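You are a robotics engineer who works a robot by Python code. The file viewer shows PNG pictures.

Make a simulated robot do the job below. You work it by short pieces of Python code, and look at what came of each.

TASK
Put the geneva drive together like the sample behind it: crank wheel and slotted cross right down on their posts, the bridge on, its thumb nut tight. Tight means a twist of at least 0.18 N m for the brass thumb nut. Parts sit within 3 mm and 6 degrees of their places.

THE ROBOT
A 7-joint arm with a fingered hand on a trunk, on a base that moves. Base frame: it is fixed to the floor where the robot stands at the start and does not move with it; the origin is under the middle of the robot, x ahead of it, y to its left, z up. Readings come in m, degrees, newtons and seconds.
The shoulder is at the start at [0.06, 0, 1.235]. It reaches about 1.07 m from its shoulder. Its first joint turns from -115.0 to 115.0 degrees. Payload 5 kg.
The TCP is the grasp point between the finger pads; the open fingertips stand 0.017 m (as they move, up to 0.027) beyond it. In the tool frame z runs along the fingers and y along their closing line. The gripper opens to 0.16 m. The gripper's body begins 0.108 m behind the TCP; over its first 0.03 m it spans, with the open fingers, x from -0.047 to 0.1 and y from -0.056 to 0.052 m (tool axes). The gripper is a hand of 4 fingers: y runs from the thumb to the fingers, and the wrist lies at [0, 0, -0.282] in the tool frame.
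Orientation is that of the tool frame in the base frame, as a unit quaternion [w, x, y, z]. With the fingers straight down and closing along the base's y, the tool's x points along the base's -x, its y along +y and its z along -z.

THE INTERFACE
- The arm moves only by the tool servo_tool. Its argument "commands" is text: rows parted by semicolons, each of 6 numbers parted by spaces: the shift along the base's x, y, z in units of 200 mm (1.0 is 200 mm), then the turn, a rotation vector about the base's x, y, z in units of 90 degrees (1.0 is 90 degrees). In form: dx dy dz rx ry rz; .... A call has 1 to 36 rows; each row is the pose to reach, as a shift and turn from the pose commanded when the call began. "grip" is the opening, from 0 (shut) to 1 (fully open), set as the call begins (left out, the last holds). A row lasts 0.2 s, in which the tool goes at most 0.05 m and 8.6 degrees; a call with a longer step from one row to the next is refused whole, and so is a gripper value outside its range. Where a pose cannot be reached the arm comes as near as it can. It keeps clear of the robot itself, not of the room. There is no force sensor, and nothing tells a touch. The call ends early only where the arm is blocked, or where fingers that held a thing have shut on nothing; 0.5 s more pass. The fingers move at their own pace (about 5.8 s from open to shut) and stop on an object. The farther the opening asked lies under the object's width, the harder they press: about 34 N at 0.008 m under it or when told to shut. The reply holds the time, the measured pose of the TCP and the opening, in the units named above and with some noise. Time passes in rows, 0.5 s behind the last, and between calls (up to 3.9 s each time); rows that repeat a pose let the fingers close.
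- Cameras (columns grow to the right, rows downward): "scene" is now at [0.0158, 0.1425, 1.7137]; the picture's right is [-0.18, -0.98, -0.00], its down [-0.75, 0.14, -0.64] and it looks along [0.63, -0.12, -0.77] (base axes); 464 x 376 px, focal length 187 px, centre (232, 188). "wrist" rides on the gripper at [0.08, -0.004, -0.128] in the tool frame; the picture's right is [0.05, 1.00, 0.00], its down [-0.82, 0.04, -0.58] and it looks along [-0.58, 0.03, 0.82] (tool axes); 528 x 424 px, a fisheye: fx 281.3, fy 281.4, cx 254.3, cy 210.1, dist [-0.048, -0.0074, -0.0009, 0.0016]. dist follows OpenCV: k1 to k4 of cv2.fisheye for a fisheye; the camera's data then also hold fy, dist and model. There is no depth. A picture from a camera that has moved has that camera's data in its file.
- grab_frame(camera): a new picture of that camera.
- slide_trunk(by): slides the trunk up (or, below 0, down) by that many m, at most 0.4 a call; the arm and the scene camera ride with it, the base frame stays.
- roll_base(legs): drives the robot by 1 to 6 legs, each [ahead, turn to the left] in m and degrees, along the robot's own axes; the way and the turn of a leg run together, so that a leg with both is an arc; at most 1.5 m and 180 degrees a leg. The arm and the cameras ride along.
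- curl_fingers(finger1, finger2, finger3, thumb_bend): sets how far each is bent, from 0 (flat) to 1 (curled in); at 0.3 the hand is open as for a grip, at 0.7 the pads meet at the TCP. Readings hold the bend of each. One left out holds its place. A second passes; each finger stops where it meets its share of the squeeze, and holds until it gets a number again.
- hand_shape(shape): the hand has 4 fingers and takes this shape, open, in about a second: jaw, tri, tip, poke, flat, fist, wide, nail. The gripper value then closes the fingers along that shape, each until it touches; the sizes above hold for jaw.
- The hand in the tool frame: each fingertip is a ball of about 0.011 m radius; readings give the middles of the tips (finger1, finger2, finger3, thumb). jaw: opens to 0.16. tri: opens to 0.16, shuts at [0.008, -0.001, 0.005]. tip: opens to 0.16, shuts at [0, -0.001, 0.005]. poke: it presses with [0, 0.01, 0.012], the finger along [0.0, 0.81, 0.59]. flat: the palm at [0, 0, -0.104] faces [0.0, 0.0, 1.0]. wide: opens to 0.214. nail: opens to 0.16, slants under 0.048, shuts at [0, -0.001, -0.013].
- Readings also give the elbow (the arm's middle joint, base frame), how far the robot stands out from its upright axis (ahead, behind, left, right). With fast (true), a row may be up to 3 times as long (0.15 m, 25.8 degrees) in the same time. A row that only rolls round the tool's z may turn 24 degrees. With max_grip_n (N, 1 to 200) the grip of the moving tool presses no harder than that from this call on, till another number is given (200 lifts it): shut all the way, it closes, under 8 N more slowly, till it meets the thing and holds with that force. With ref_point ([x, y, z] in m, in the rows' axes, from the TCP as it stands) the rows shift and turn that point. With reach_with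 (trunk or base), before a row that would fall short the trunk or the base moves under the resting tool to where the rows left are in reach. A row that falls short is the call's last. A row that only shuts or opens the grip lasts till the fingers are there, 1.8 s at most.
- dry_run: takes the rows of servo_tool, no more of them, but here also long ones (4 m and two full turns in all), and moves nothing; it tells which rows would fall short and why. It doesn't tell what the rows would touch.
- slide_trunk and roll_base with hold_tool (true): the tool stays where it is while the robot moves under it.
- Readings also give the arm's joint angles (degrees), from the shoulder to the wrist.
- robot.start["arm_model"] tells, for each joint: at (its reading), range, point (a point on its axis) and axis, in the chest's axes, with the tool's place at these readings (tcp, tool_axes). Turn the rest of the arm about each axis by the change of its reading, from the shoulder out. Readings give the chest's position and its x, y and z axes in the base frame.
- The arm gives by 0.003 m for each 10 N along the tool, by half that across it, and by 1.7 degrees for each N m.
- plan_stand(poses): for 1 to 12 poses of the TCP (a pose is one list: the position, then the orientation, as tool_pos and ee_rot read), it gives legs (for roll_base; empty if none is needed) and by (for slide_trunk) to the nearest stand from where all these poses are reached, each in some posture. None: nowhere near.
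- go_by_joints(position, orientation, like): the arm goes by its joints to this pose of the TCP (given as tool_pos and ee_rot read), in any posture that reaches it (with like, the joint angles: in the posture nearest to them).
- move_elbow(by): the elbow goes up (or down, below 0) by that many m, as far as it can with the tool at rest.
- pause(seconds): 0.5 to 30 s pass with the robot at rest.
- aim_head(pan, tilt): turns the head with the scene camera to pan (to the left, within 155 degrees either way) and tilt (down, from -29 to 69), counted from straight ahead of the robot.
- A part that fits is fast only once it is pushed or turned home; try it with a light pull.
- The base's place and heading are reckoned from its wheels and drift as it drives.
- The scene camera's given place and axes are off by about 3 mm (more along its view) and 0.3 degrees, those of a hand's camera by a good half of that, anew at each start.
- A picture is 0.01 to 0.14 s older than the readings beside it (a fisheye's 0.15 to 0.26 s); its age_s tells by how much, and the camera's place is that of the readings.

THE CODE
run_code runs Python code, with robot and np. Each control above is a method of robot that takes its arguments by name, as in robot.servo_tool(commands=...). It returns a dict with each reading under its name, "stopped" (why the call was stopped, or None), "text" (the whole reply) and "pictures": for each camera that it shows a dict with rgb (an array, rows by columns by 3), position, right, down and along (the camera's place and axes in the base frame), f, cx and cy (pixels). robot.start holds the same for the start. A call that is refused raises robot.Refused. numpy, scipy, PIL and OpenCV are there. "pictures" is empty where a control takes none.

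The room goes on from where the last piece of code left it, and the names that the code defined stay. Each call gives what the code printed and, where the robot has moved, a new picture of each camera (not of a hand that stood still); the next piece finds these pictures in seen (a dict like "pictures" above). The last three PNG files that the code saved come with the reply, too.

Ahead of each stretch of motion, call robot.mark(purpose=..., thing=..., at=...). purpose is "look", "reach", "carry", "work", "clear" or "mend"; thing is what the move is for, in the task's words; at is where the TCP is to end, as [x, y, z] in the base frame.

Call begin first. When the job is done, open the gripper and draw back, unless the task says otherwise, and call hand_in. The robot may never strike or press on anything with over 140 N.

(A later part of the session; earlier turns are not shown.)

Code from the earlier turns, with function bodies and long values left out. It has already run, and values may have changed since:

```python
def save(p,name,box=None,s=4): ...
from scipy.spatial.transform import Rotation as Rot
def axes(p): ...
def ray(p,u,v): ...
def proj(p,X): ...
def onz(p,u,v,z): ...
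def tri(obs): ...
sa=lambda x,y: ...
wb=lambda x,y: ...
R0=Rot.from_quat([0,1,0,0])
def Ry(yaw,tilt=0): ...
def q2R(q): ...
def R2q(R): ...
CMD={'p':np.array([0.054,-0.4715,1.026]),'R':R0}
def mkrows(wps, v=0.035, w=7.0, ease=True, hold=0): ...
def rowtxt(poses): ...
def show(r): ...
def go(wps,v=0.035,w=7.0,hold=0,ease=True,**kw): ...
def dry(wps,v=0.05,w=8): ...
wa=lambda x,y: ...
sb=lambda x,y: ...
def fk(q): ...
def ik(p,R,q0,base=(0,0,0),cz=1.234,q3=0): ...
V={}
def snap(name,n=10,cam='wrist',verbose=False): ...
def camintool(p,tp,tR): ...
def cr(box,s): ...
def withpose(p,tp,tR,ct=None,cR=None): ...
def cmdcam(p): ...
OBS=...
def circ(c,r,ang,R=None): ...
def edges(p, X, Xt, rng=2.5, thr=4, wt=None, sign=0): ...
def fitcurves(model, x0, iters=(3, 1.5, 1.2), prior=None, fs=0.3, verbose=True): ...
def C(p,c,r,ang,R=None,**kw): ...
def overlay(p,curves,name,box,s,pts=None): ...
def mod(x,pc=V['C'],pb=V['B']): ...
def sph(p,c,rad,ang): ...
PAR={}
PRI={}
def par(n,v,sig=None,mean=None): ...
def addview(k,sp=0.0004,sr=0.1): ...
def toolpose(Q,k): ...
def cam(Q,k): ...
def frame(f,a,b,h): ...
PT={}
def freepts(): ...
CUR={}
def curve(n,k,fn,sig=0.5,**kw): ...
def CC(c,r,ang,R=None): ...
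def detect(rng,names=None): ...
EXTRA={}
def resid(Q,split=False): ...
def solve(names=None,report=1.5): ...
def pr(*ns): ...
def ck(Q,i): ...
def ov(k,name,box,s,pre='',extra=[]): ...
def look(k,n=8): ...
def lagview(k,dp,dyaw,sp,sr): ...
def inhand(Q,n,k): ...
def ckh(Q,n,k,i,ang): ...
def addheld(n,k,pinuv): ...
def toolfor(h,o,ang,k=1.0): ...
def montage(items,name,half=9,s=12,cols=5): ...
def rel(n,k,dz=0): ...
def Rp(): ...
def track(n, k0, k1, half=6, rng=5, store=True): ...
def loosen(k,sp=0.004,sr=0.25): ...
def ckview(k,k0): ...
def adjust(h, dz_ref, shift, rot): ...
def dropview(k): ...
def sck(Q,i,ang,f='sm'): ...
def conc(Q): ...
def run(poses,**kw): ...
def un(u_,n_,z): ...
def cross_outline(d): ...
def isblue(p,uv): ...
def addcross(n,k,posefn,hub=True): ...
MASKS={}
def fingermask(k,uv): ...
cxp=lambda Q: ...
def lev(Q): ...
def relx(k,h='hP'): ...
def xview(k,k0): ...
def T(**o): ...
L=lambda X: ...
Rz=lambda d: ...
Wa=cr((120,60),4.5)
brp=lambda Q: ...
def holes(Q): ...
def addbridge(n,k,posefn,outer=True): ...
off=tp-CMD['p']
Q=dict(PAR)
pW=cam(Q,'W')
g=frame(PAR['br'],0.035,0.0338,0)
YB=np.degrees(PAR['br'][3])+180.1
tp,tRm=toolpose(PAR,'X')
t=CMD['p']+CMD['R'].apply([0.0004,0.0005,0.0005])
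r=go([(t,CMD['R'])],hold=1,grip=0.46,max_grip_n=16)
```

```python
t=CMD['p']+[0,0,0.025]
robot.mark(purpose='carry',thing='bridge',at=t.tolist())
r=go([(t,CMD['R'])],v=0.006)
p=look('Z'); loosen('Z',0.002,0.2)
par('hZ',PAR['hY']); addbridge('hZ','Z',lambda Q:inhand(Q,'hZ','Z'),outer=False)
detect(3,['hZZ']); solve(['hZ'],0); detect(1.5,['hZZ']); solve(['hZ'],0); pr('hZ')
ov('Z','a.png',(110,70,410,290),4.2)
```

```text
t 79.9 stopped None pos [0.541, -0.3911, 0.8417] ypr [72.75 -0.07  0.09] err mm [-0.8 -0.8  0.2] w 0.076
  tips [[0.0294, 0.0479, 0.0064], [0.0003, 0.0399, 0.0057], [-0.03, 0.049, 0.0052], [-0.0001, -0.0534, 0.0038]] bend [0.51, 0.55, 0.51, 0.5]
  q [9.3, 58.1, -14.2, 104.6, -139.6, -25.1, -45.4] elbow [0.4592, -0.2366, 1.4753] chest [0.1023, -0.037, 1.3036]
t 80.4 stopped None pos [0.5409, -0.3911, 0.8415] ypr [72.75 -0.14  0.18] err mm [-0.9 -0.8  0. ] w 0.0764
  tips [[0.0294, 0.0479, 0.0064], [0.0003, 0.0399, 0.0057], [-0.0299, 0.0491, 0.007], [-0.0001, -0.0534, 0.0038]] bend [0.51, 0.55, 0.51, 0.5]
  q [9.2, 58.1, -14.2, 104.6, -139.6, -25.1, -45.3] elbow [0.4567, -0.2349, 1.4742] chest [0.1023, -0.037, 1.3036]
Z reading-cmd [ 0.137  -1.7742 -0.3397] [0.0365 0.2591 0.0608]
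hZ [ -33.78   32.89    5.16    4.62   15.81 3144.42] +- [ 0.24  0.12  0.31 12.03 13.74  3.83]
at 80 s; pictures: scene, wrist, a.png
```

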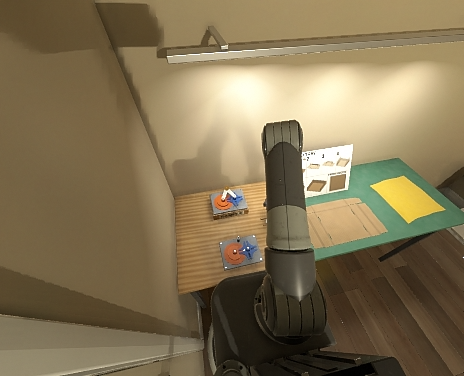

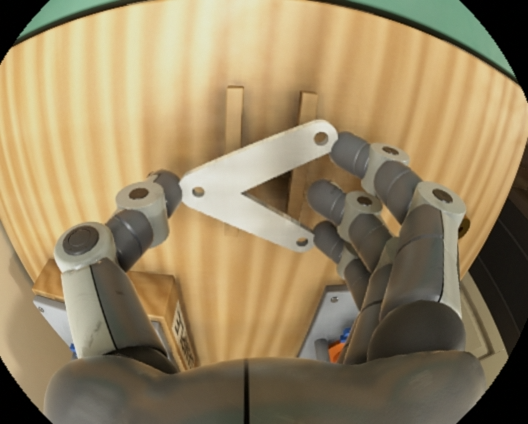

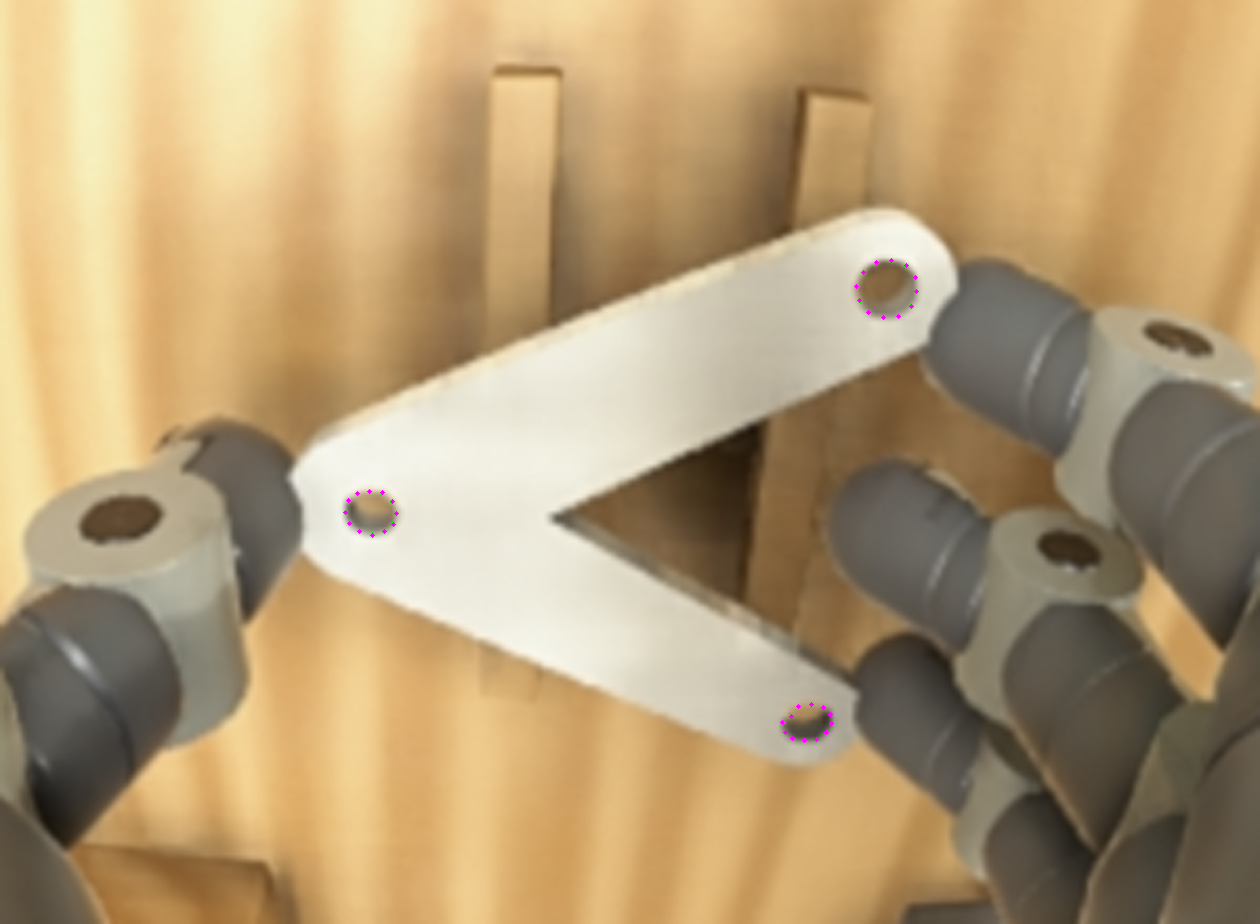

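```python
def addbredges(n,k,posefn):
    def f(i,side,ts):
        def fn(Q):
            o,R=posefn(Q); H=holes(Q); A,Bq=H[i],H[2]; d=Bq-A; Ln=np.linalg.norm(d); d=d/Ln; s=(Q['brd'][1]-Q['brd'][0])/Ln
            nn=side*np.array([-d[1],d[0],0])*np.sqrt(1-s*s)-d*s
            P0,P1=A+nn*Q['brd'][0],Bq+nn*Q['brd'][1]; P=P0+np.outer(ts,P1-P0)
            return o+R.apply(P),o+R.apply(P+1e-4*(P1-P0)/Ln)
        return fn
    curve(n+k+'e0',k,f(0,1,np.linspace(0,1,12)),wt=[0,0,1]); curve(n+k+'e1',k,f(1,1,np.linspace(0.05,0.65,9)),wt=[0,0,1])
for k in 'WX': addbredges('br',k,brp)
addbredges('hZ','Z',lambda Q:inhand(Q,'hZ','Z')); dropview('Y'); del OBS['cornBL']['U']
detect(1.5,['brW','brX','hZZ']); solve(); pr('hZ','brd','br','pl','stud','D')
tp,tRm=toolpose(PAR,'X'); hX=np.r_[tRm.inv().apply(PAR['br'][:3]-tp),((tRm*R0.inv()).inv()*brp(PAR)[1]).as_rotvec()]; print(hX*1000)
def toolfor2(h,o,ang,k=1.0):
    Rh=Rot.from_rotvec(h[3:]); e=Rh.as_euler('ZYX'); e[1:]*=k; Rh=Rot.from_euler('ZYX',e); print('tilt in hand',np.degrees(e[1:]))
    tR=Rot.from_euler('z',ang)*Rh.inv()*R0
    return np.array(o)-tR.apply(h[:3]),tR
tp,tR=toolfor2(PAR['hZ'],frame(PAR['pl'],0,0,0.0655),PAR['pl'][3],0.6); print(tp)
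robot.mark(purpose='carry',thing='bridge',at=tp.tolist())
c=CMD['p'].copy(); f=lambda s,z:np.r_[(c+(tp-c)*s)[:2],z]
r=go([(f(0.15,0.87),tR),(f(0.5,0.895),tR),(f(0.9,0.897),tR),(f(1,0.889),tR)],v=0.025)
r=go([(tp,tR)],v=0.004)
p=look('a'); loosen('a',0.002,0.2)
save(p,'a.png',(100,60,420,330),4)
```

```text
cost 192.6 1666 {'postC:B': 2.0, 'cornBL:L': 1.8, 'cornBL:Q': 1.6, 'cornBR:L': 1.6, 'scrFR:U': 1.8, 'cornFR:U': 1.9, 'cornFL:L': 1.9, 'scornFL:D': 1.9}
hZ [ -33.75   32.87    5.21    7.51   12.24 3144.77] +- [ 0.45  0.38  2.05  9.93 11.8   3.88]
brd [ 9.14 12.16  3.79  3.42  5.5 ] +- [0.08 0.1  0.04 0.06 1.  ]
br [  520.    -347.16   812.51 -1875.15] +- [0.63 0.71 2.11 2.88]
pl [  468.26  -100.25   807.87 -1875.31] +- [0.41 0.41 2.1  1.99]
stud [34.91 64.  ] +- [0.14 0.17]
D [69.98] +- [0.18]
[ -34.3286   34.5576    5.3717    1.655     9.1419 3137.6003]
tilt in hand [-0.1647  0.2674]
[ 0.4894 -0.1424  0.8783]
t 83.3 stopped None pos [0.4885, -0.1417, 0.8888] ypr [72.34 -0.14  0.19] err mm [-0.9  0.7 -0.2] w 0.0759
  tips [[0.0294, 0.0479, 0.0064], [-0.0004, 0.0391, 0.0061], [-0.0298, 0.0475, 0.007], [-0.0001, -0.0534, 0.0038]] bend [0.51, 0.56, 0.51, 0.5]
  q [-7.8, 42.6, -2.4, 135.8, -133.4, -3.0, -41.3] elbow [0.445, -0.1191, 1.5623] chest [0.1026, -0.0372, 1.3055]
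t 84.5 stopped None pos [0.489, -0.1422, 0.8779] ypr [72.34 -0.2   0.28] err mm [-0.4  0.2 -0.4] w 0.0759
  tips [[0.03, 0.0477, 0.0072], [-0.0004, 0.0391, 0.0061], [-0.0298, 0.0475, 0.007], [-0.0001, -0.0534, 0.0038]] bend [0.51, 0.56, 0.51, 0.49]
  q [-5.7, 44.5, -0.6, 135.0, -133.9, -1.2, -42.5] elbow [0.449, -0.1314, 1.5509] chest [0.1026, -0.0373, 1.3055]
t 85.0 stopped None pos [0.489, -0.1423, 0.8779] ypr [72.43 -0.52  0.33] err mm [-0.4  0.1 -0.4] w 0.0757
  tips [[0.03, 0.0477, 0.0072], [-0.0004, 0.0391, 0.0061], [-0.0303, 0.0494, 0.0077], [-0.0001, -0.0534, 0.0038]] bend [0.51, 0.56, 0.51, 0.5]
  q [-5.6, 44.5, -0.5, 135.1, -133.9, -1.2, -42.5] elbow [0.449, -0.1314, 1.5509] chest [0.1026, -0.0374, 1.3055]
a reading-cmd [ 0.3211 -0.6348  0.7728] [ 0.255  -0.0024 -0.1282]
at 85 s; pictures: scene, wrist, a.png
```

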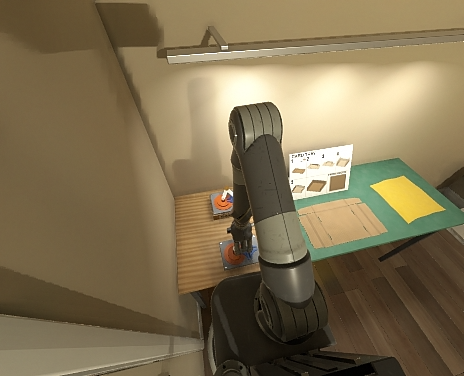

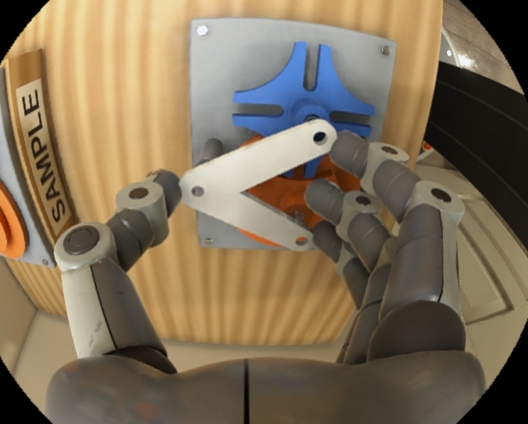

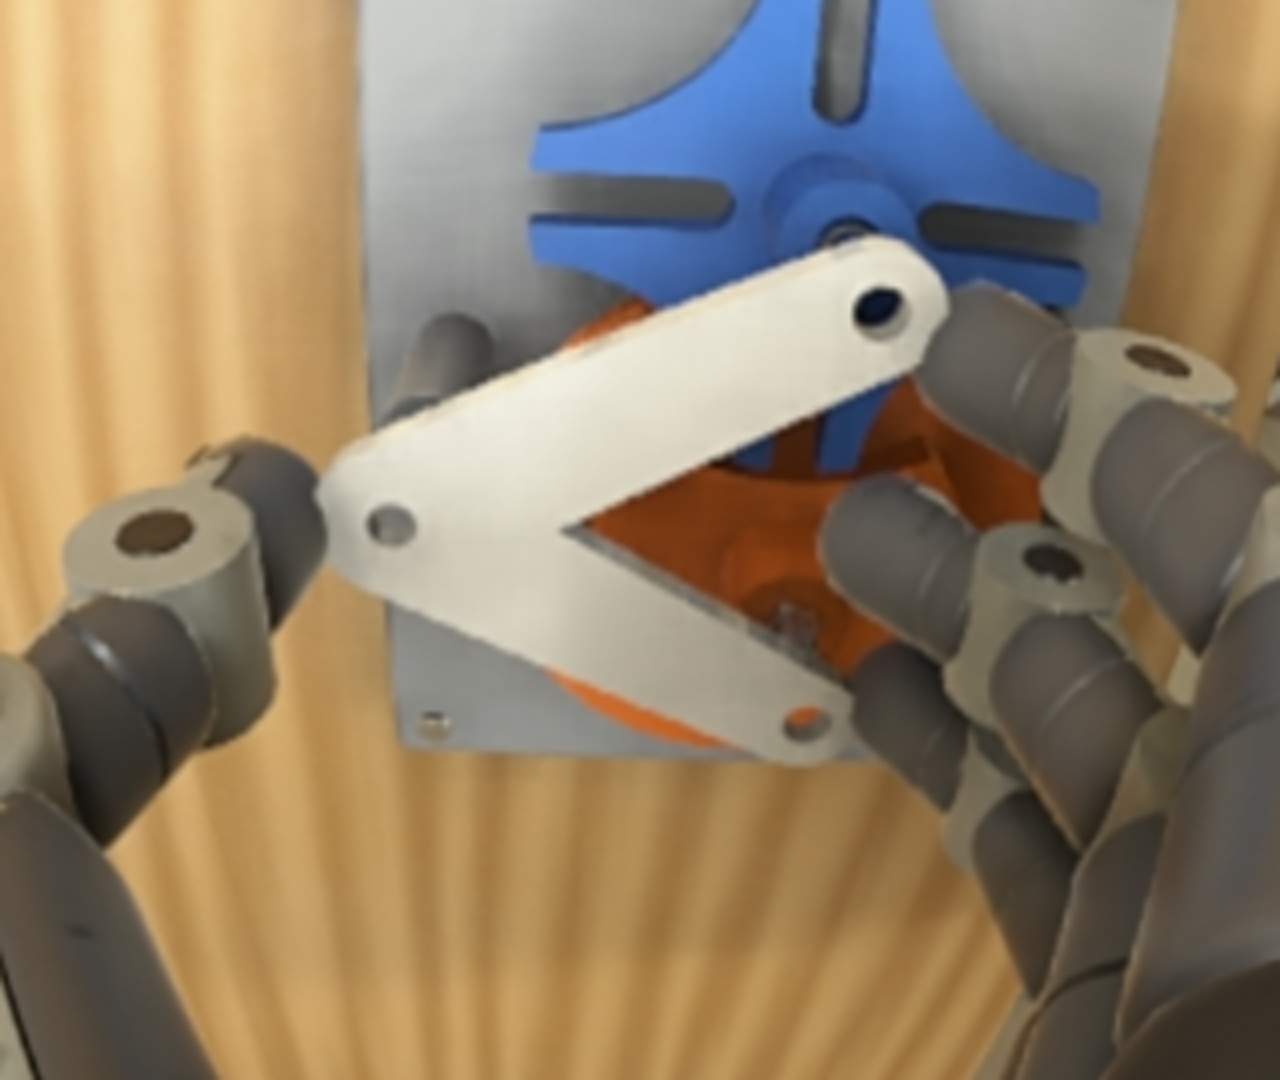

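```python
aa=cr((100,60),4)
save(V['a'],'b.png',(180,5,410,125),5.5)
OBS['scrBL']['a']=aa(433,729); OBS['cornBL']['a']=aa(402,748)
for n_ in('scrBR','scrFR'): track(n_,'R','a',half=5)
par('cxp',[0.0188,np.radians(0.7)])
cxq=lambda Q:(frame(Q['pl'],Q['D'][0],0,Q['cxp'][0]),Rot.from_euler('z',Q['pl'][3]+Q['cxp'][1]))
solve(['va'],0)
MODE='any'; MASKS['V']=[(0,166,220,424),(288,175,528,424),(0,195,528,424)]; MASKS['a']=[(0,124,528,424),(295,115,340,424)]
for k in 'Va':
    addcross('pcx',k,cxq,hub=False); CUR['pcx'+k+'0']['kw']=dict(wt=[0,0,1],sign=1,thr=4)
par('ha',PAR['hZ']); hb=lambda k:(lambda Q:inhand(Q,'h'+k,k))
addbridge('ha','a',hb('a'),outer=False); addbredges('ha','a',hb('a'))
EXTRA['tie_a']=lambda Q:np.r_[(Q['ha']-Q['hZ'])[2]/0.0004,(Q['ha']-Q['hZ'])[3:5]/0.01,(Q['hZ'][3:5]-hX[3:5])/0.008,(Q['hZ'][2]-hX[2])/0.0005]
detect(2,['pcx','haa']); solve(); detect(1.3,['pcx','haa']); solve(); pr('ha','cxp','va','pl')
def relb(k,h=None):
    o,R=inhand(PAR,h or 'h'+k,k); H=holes(PAR)
    d=Rp().inv().apply(o+R.apply(H-[0,0,0.0055])-PAR['pl'][:3])-H; b=np.degrees((Rp().inv()*R).as_rotvec())
    print(k,'hole bottoms vs posts (C,X,S) mm\n',np.round(d*1000,2),'rot',np.round(b,2),'true-cmd',np.round(Rp().inv().apply(toolpose(PAR,k)[0]-V[k]['cp'])*1000,2)); return d,b
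d,b=relb('a')
ov('a','a.png',(160,10,410,270),4.6)
```

```text
track scrBR [ 1.1 -0.3] 0.92
  track scrFR [-2.4 -1.2] 0.8
cost 216.9 1832 {'postC:B': 2.1, 'cornBL:L': 1.8, 'cornBL:Q': 1.6, 'cornBR:L': 1.6, 'scrFR:a': 4.2, 'cornFR:U': 2.0, 'cornFL:L': 1.9, 'scornFL:D': 1.9}
cost 221.4 1849 {'postC:B': 2.1, 'cornBL:L': 1.8, 'cornBL:Q': 1.6, 'cornBR:L': 1.6, 'scrFR:a': 4.8, 'cornFR:U': 2.0, 'cornFL:L': 1.9, 'scornFL:D': 1.9}
ha [ -33.83   32.51    5.97   12.64   10.25 3144.98] +- [0.42 0.38 0.56 7.47 8.16 3.24]
cxp [18.99 -2.25] +- [0.39 2.32]
va [ 1.11 -0.05  0.73 -0.79  8.79 -1.71] +- [0.61 0.57 0.51 2.83 4.93 1.66]
pl [  468.21  -100.25   807.78 -1875.45] +- [0.4  0.4  0.7  1.94]
a hole bottoms vs posts (C,X,S) mm
 [[-0.18  1.73 60.69]
 [-0.18  1.56 61.14]
 [-0.03  1.65 60.47]] rot [-0.4  -0.37 -0.14] true-cmd [-0.03  1.32  1.12]
at 85 s; pictures: b.png, a.png
```

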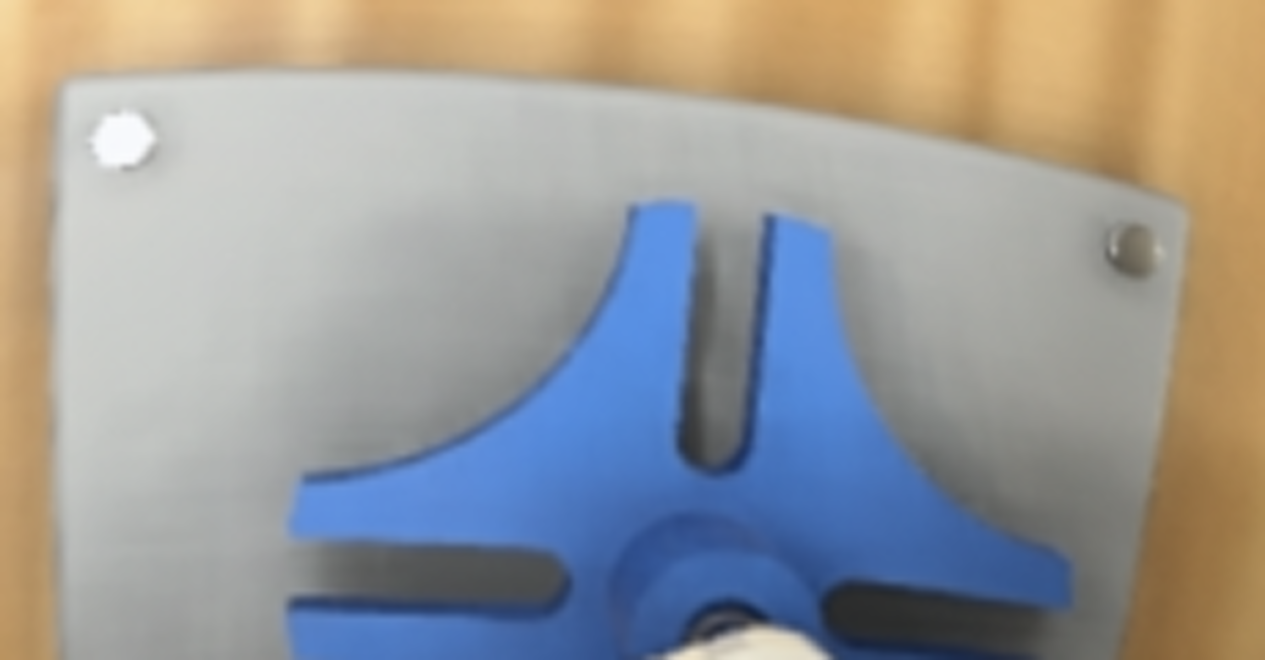

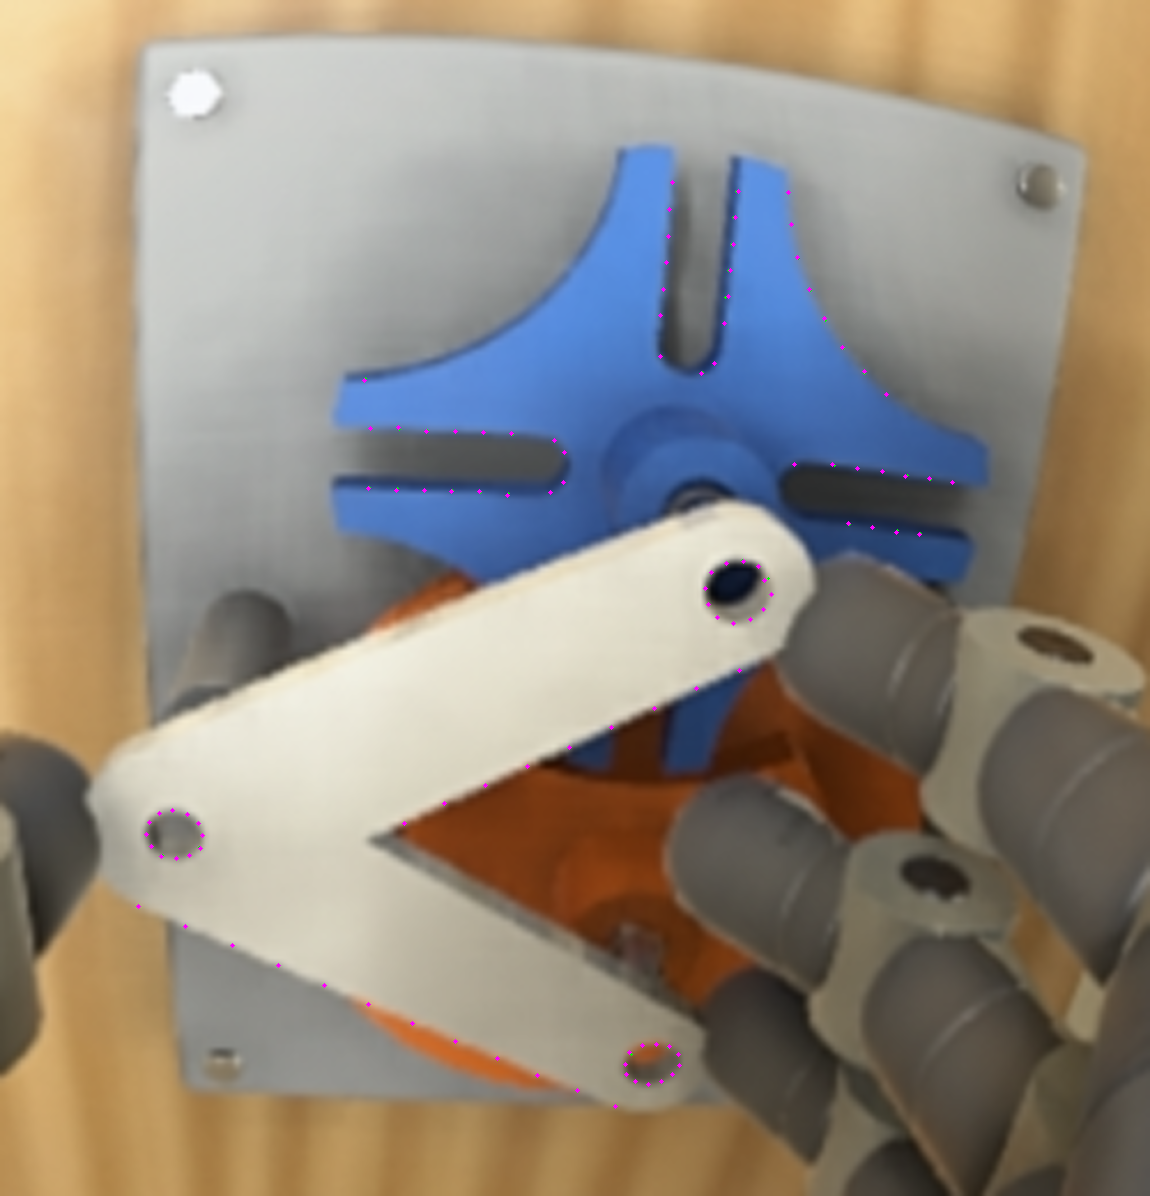

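```python
ab=cr((180,5),5.5)
OBS['scrFR']['a']=ab(1134,251); OBS['scrBR']['a']=ab(122,140); OBS['cornBR']['a']=ab(60,74); OBS['cornFR']['a']=ab(1192,205)
solve(); d,b=relb('a')
hc=np.array([0,0.0,0.008,0,0,0])
sh=-(d[2]*0.5+d[:2].mean(0)*0.5); t,tR=adjust(hc,0,[sh[0],sh[1]*0.9,0.0574-d[2,2]],-b*[0.6,0.6,1])
robot.mark(purpose='carry',thing='bridge',at=t.tolist())
r=go([(t,tR)],v=0.002)
def bview(k,k0,hs=(0,1,2)):
    p=look(k); loosen(k,0.003,0.15); PRI['v'+k][0][3:]=(toolpose(PAR,k0)[1]*V[k0]['cR'].inv()*V[k]['cR']*V[k]['R0'].inv()).as_rotvec(); PAR['v'+k]=PAR['v'+k0].copy()
    for n in('scrFR','scrBL','scrBR','cornFR','cornBL','cornBR'):
        if k0 in OBS[n]: track(n,k0,k)
    solve(['v'+k],0)
    uvx=proj(cam(dict(PAR),k),cxq(PAR)[0])[0]
    MASKS[k]=[(0,135,528,424),(290,112,400,424),(255,124,400,424)]; addcross('pcx',k,cxq,hub=False); CUR['pcx'+k+'0']['kw']=dict(wt=[0,0,1],sign=1,thr=4)
    par('h'+k,PAR['h'+k0],[.002,.002,.001,.015,.015,.03]); addbridge('h'+k,k,hb(k),outer=False); addbredges('h'+k,k,hb(k))
    for i in range(3):
        if i not in hs: del CUR['h'+k+k+'h%d'%i]
    for rng in(2,1.3): detect(rng,['pcx'+k,'h'+k+k]); solve(['v'+k,'h'+k],0)
    pr('h'+k); ov(k,'a.png',(160,70,380,290),5.4)
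    return relb(k)
d,b=bview('b','a')
```

```text
cost 209.3 1853 {'postC:B': 2.0, 'scrBR:a': 1.5, 'cornBL:L': 1.8, 'cornBL:Q': 1.6, 'cornBR:L': 1.6, 'scrFR:A': 1.5, 'scrFR:U': 1.9, 'cornFR:U': 1.9, 'cornFL:L': 2.0, 'scornFL:D': 1.9}
a hole bottoms vs posts (C,X,S) mm
 [[-0.07  1.16 59.58]
 [-0.07  1.1  59.84]
 [-0.02  1.13 59.78]] rot [ 0.07 -0.21 -0.05] true-cmd [0.06 0.77 0.28]
t 85.6 stopped None pos [0.4882, -0.1421, 0.8761] ypr [72.43 -0.52  0.33] err mm [-0.2  0.   0.2] w 0.0758
  tips [[0.03, 0.0477, 0.0072], [-0.0004, 0.0391, 0.0061], [-0.0298, 0.048, 0.0071], [-0.0001, -0.0534, 0.0038]] bend [0.51, 0.56, 0.51, 0.5]
  q [-5.1, 44.9, 0.0, 135.0, -134.0, -0.6, -42.7] elbow [0.4516, -0.1332, 1.5497] chest [0.1026, -0.0374, 1.3055]
t 86.1 stopped None pos [0.4883, -0.1421, 0.8762] ypr [72.43 -0.52  0.33] err mm [-0.1  0.   0.3] w 0.0759
  tips [[0.0301, 0.0474, 0.0061], [-0.0004, 0.0391, 0.0061], [-0.0298, 0.048, 0.0071], [-0.0001, -0.0534, 0.0038]] bend [0.51, 0.56, 0.51, 0.49]
  q [-5.1, 44.9, 0.0, 135.0, -134.0, -0.6, -42.8] elbow [0.4516, -0.1332, 1.5497] chest [0.1026, -0.0374, 1.3055]
b reading-cmd [1.7963 0.3638 0.7046] [ 0.0982  0.0515 -0.1904]
  track scrFR [-0.8  0.1] 0.97
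  track scrBL [-0.5  0.1] 0.9
  track scrBR [-1.   0.4] 0.95
  track cornFR [-0.7  0.2] 1.0
  track cornBL [-0.7  0.2] 0.99
  track cornBR [-1.4  0.4] 0.99
hb [ -33.88   31.99    5.91   15.11   11.72 3142.66] +- [0.19 0.1  0.26 7.15 8.2  2.63]
b hole bottoms vs posts (C,X,S) mm
 [[-0.34  0.61 57.33]
 [-0.34  0.4  57.52]
 [-0.15  0.5  57.52]] rot [ 0.08 -0.16 -0.17] true-cmd [-0.22  0.69  0.27]
at 86 s; pictures: scene, wrist, a.png
```

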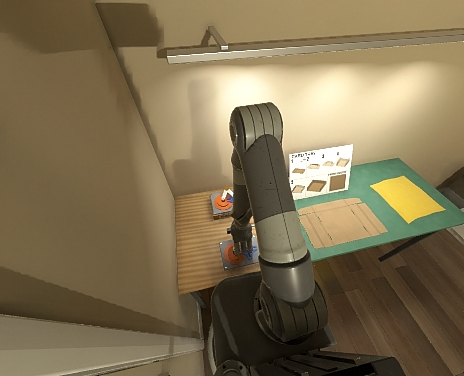

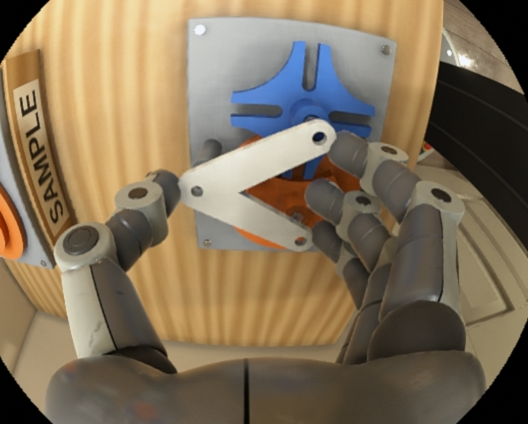

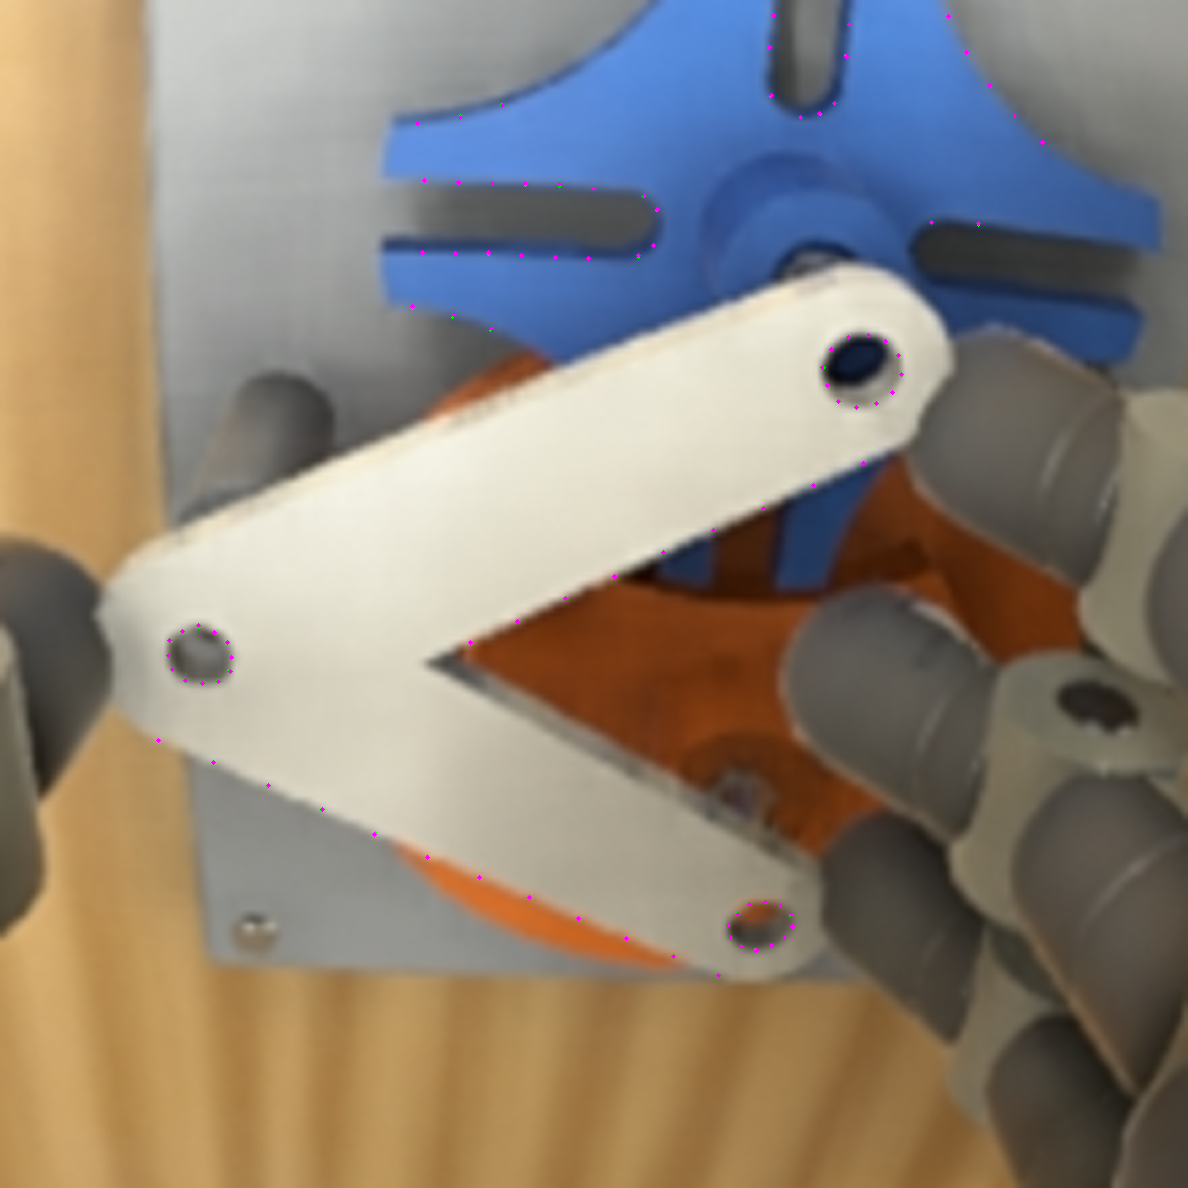

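```python
sh=-(d[2]*0.5+d[:2].mean(0)*0.5); t,tR=adjust(hc,0,[sh[0],sh[1],0],-b*[0.5,0.5,1])
dz=d[:2,2].mean()-0.0487
robot.mark(purpose='carry',thing='bridge',at=(t-[0,0,dz]).tolist())
r=go([(t-[0,0,0.001],tR),(t-[0,0,dz],tR)],v=0.002)
d,b=bview('c','b',hs=(0,1))
```

```text
t 87.8 stopped None pos [0.4887, -0.1421, 0.8657] ypr [72.43 -0.43  0.39] err mm [ 0.9  0.1 -1.5] w 0.0766
  tips [[0.0306, 0.0481, 0.0072], [-0.0004, 0.0391, 0.0061], [-0.0298, 0.048, 0.0071], [-0.0001, -0.0534, 0.0038]] bend [0.51, 0.56, 0.51, 0.49]
  q [-3.5, 46.6, 1.6, 134.4, -134.7, 1.2, -43.6] elbow [0.4582, -0.1418, 1.5419] chest [0.1027, -0.0375, 1.3055]
t 88.3 stopped None pos [0.4887, -0.1421, 0.8659] ypr [72.27 -0.43  0.39] err mm [ 0.9  0.1 -1.3] w 0.0755
  tips [[0.0306, 0.0481, 0.0072], [-0.0004, 0.0391, 0.0061], [-0.0298, 0.048, 0.0071], [-0.0001, -0.0534, 0.0038]] bend [0.51, 0.56, 0.51, 0.49]
  q [-3.5, 46.6, 1.6, 134.5, -134.6, 1.2, -43.6] elbow [0.4528, -0.142, 1.5444] chest [0.1026, -0.0374, 1.3055]
c reading-cmd [-0.4846 -0.1554  0.1175] [-0.0017  0.0282 -0.3219]
  track scrFR [ 1.7 -0.3] 0.94
  track scrBL [2.3 0.7] 0.7
  track scrBR [ 1.5 -0.6] 0.97
  track cornFR [ 1.7 -0.4] 0.99
  track cornBL [1.1 0.3] 0.99
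  track cornBR [ 1.8 -0.6] 0.99
hc [ -33.74   32.4     5.65    6.29   12.   3144.68] +- [ 0.31  0.16  0.38 11.14  9.39  2.92]
c hole bottoms vs posts (C,X,S) mm
 [[ 0.19 -0.13 48.01]
 [ 0.19 -0.16 47.78]
 [ 0.21 -0.14 47.96]] rot [ 0.06  0.19 -0.03] true-cmd [-0.07  0.88 -0.62]
at 88 s; pictures: scene, wrist, a.png
```

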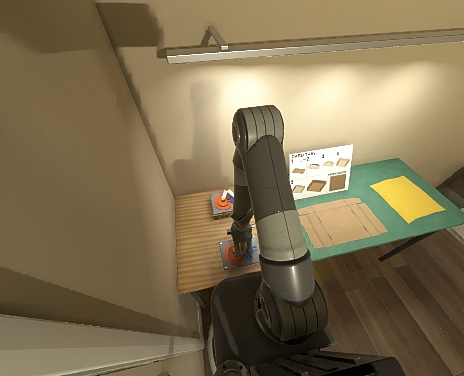

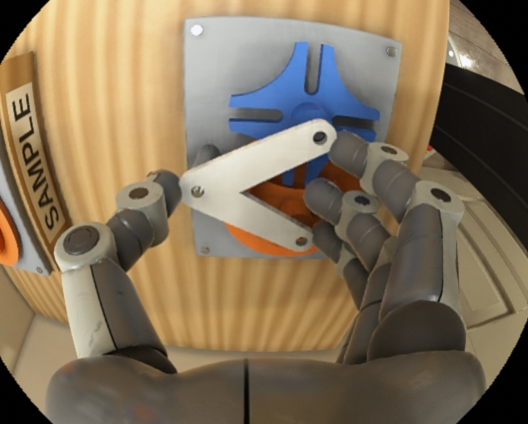

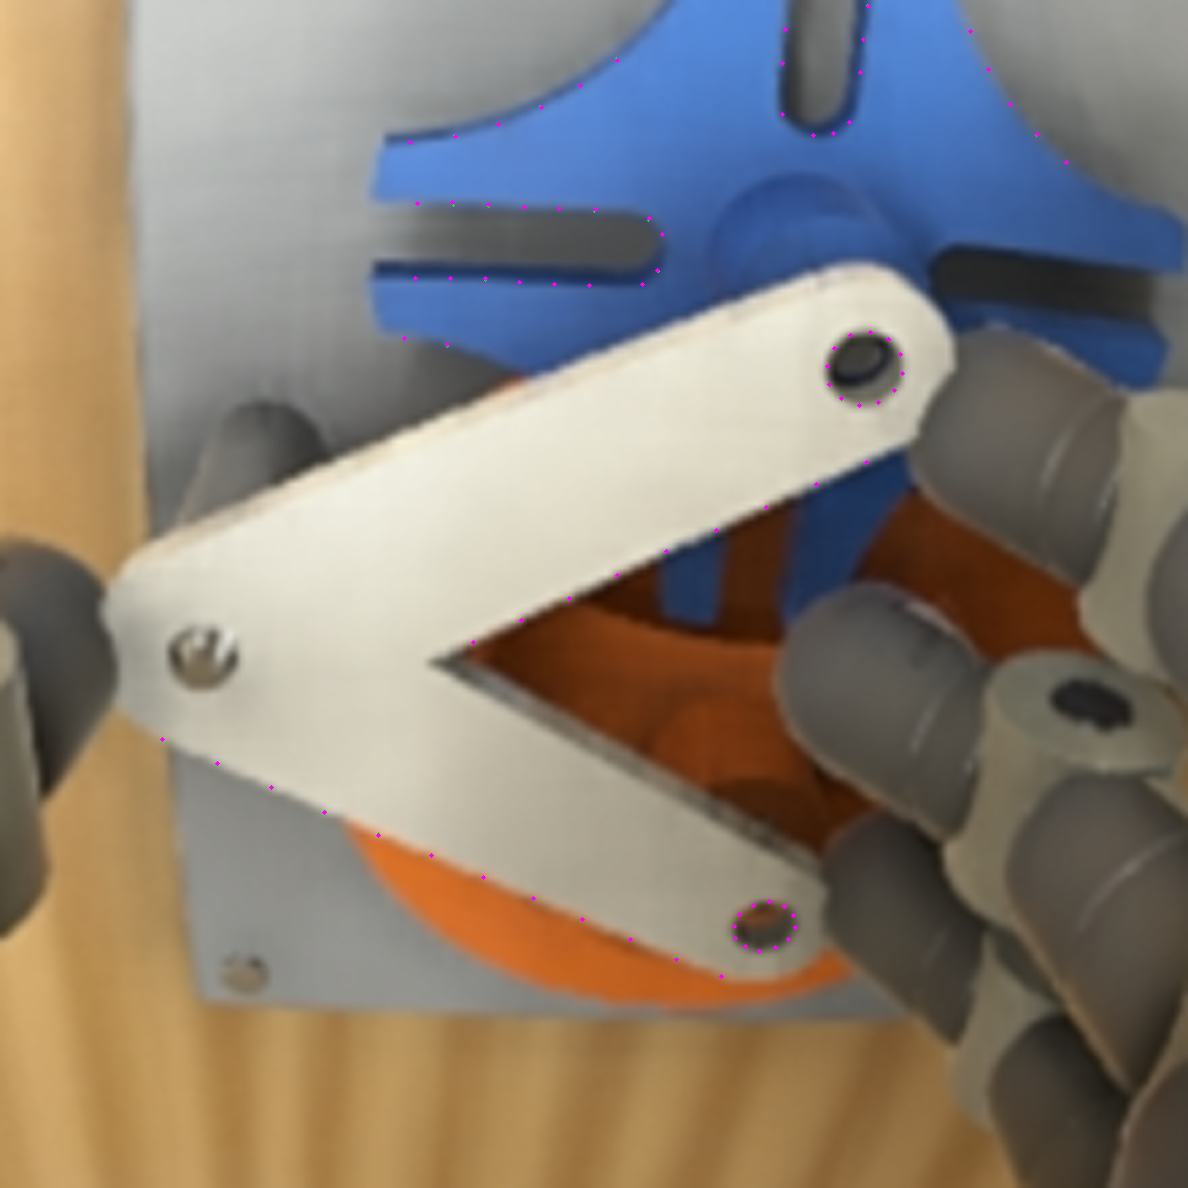

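```python
t=CMD['p']+Rp().apply([-0.0001,0.0001,-0.006]); tR=CMD['R']
robot.mark(purpose='carry',thing='bridge',at=t.tolist())
r=go([(t,tR)],v=0.0015)
d,b=bview('d','c',hs=(0,1))
```

```text
t 89.7 stopped None pos [0.4892, -0.1424, 0.8611] ypr [72.34 -0.27  0.37] err mm [ 1.2 -0.2 -0.1] w 0.0757
  tips [[0.0306, 0.0481, 0.0072], [-0.0004, 0.0391, 0.0061], [-0.0296, 0.0477, 0.0057], [-0.0001, -0.0534, 0.0038]] bend [0.51, 0.56, 0.51, 0.49]
  q [-2.9, 47.5, 2.2, 134.1, -134.9, 2.0, -43.9] elbow [0.4585, -0.148, 1.5379] chest [0.1027, -0.0374, 1.3055]
t 90.2 stopped None pos [0.489, -0.1422, 0.8612] ypr [72.27 -0.36  0.3 ] err mm [ 1. -0. -0.] w 0.0757
  tips [[0.0306, 0.0481, 0.0072], [-0.0004, 0.0391, 0.0061], [-0.0296, 0.0477, 0.0057], [-0.0001, -0.0534, 0.0038]] bend [0.51, 0.56, 0.51, 0.49]
  q [-2.8, 47.4, 2.2, 134.1, -134.9, 2.0, -43.9] elbow [0.4585, -0.148, 1.5379] chest [0.1026, -0.0374, 1.3055]
d reading-cmd [ 0.4358 -0.7705  0.8785] [-0.0224  0.0593 -0.3331]
  track scrFR [-0.9 -0.5] 0.94
  track scrBR [-0.2 -0.2] 0.97
  track cornFR [-0.9 -0.3] 0.99
  track cornBL [ 0.  -0.6] 0.99
  track cornBR [-0.1  0. ] 1.0
hd [ -33.71   32.41    5.58    3.73   14.95 3146.88] +- [ 0.3   0.16  0.38 10.87  9.38  2.93]
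d hole bottoms vs posts (C,X,S) mm
 [[ 0.11  0.26 43.23]
 [ 0.11  0.31 42.95]
 [ 0.05  0.28 43.31]] rot [0.19 0.23 0.05] true-cmd [-0.05  1.12  0.57]
at 90 s; pictures: scene, wrist, a.png
```

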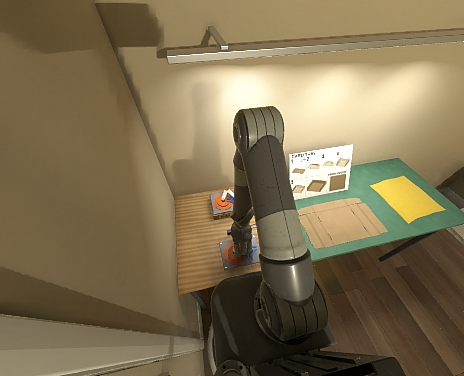

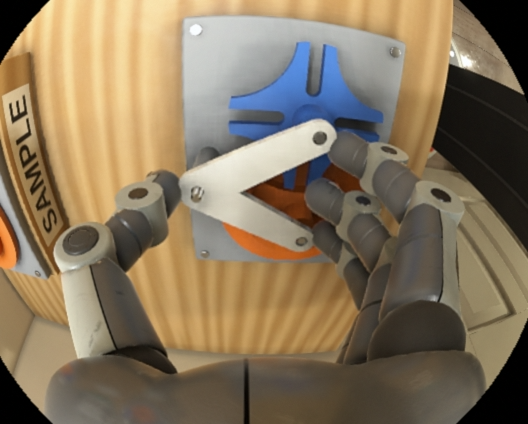

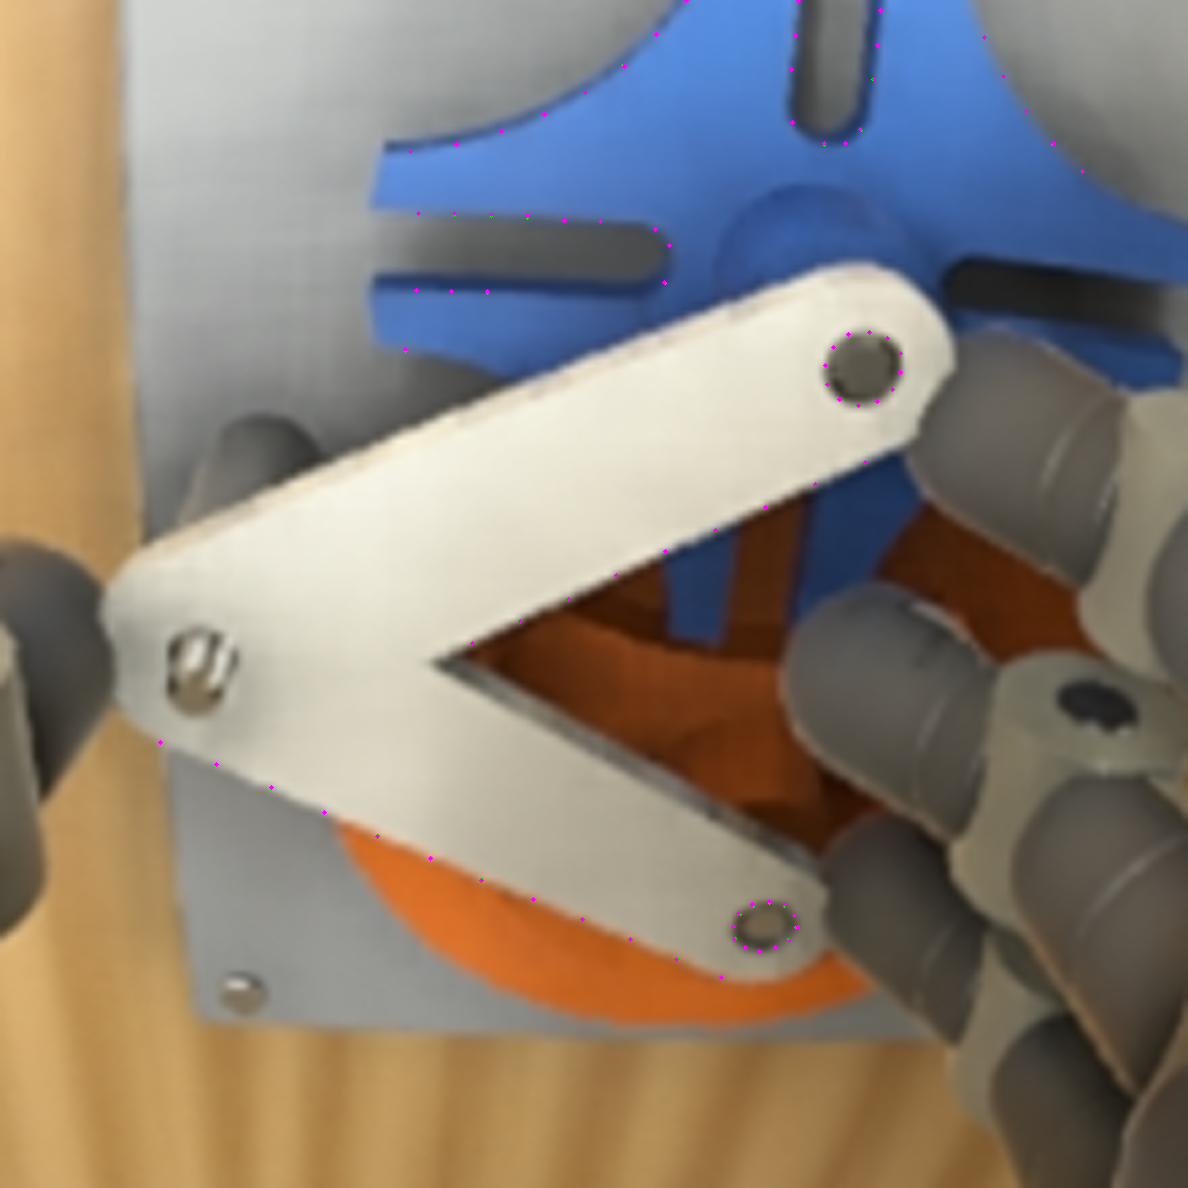

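```python
t=CMD['p']+[0,0,-0.0028]; tR=CMD['R']
robot.mark(purpose='carry',thing='bridge',at=t.tolist())
r=go([(t,tR)],v=0.0015)
e=t+Rp().apply([0.012,-0.008,0.04])
robot.mark(purpose='clear',thing='bridge',at=e.tolist())
r=run([(t+[0,0,dz],tR) for dz in(0.0003,0.004,0.012,0.024)]+[(t+Rp().apply([0.004,-0.003,0.034]),Rz(2)*tR),(e,Rz(5)*tR)],grip=0.66)
p=look('e'); loosen('e',0.002,0.2)
save(p,'a.png',(160,10,410,270),4.6)
```

```text
t 90.8 stopped None pos [0.4874, -0.1419, 0.8583] ypr [72.27 -0.43  0.39] err mm [-0.6  0.3 -0.1] w 0.0759
  tips [[0.0306, 0.0481, 0.0072], [-0.0004, 0.0391, 0.0061], [-0.03, 0.049, 0.0055], [-0.0001, -0.0534, 0.0038]] bend [0.51, 0.56, 0.51, 0.5]
  q [-2.6, 47.9, 2.5, 133.9, -135.1, 2.3, -44.1] elbow [0.4571, -0.1469, 1.5356] chest [0.1026, -0.0375, 1.3055]
t 93.5 stopped None pos [0.478, -0.1514, 0.8983] ypr [77.25 -0.48  0.05] err mm [ 1.3 -0.2 -0.1] w 0.1025
  tips [[0.03, 0.0633, 0.0063], [0.0, 0.0635, 0.0062], [-0.03, 0.0629, 0.0076], [0.0002, -0.065, 0.0041]] bend [0.44, 0.44, 0.44, 0.45]
  q [-4.4, 40.9, -1.5, 137.8, -136.1, -2.4, -46.6] elbow [0.4319, -0.1355, 1.5695] chest [0.1027, -0.0373, 1.3055]
t 94.0 stopped None pos [0.4778, -0.1513, 0.8981] ypr [77.25 -0.39  0.13] err mm [ 1.1 -0.1 -0.3] w 0.1025
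  tips [[0.03, 0.0633, 0.0063], [0.0, 0.0635, 0.0062], [-0.03, 0.0629, 0.0076], [0.0002, -0.065, 0.0041]] bend [0.44, 0.44, 0.44, 0.45]
  q [-4.6, 40.9, -1.6, 137.8, -136.0, -2.4, -46.5] elbow [0.4343, -0.1325, 1.5725] chest [0.1027, -0.0374, 1.3055]
e reading-cmd [ 0.1552 -0.0696 -0.1547] [-0.0062 -0.105  -0.4932]
at 94 s; pictures: scene, wrist, a.png
```

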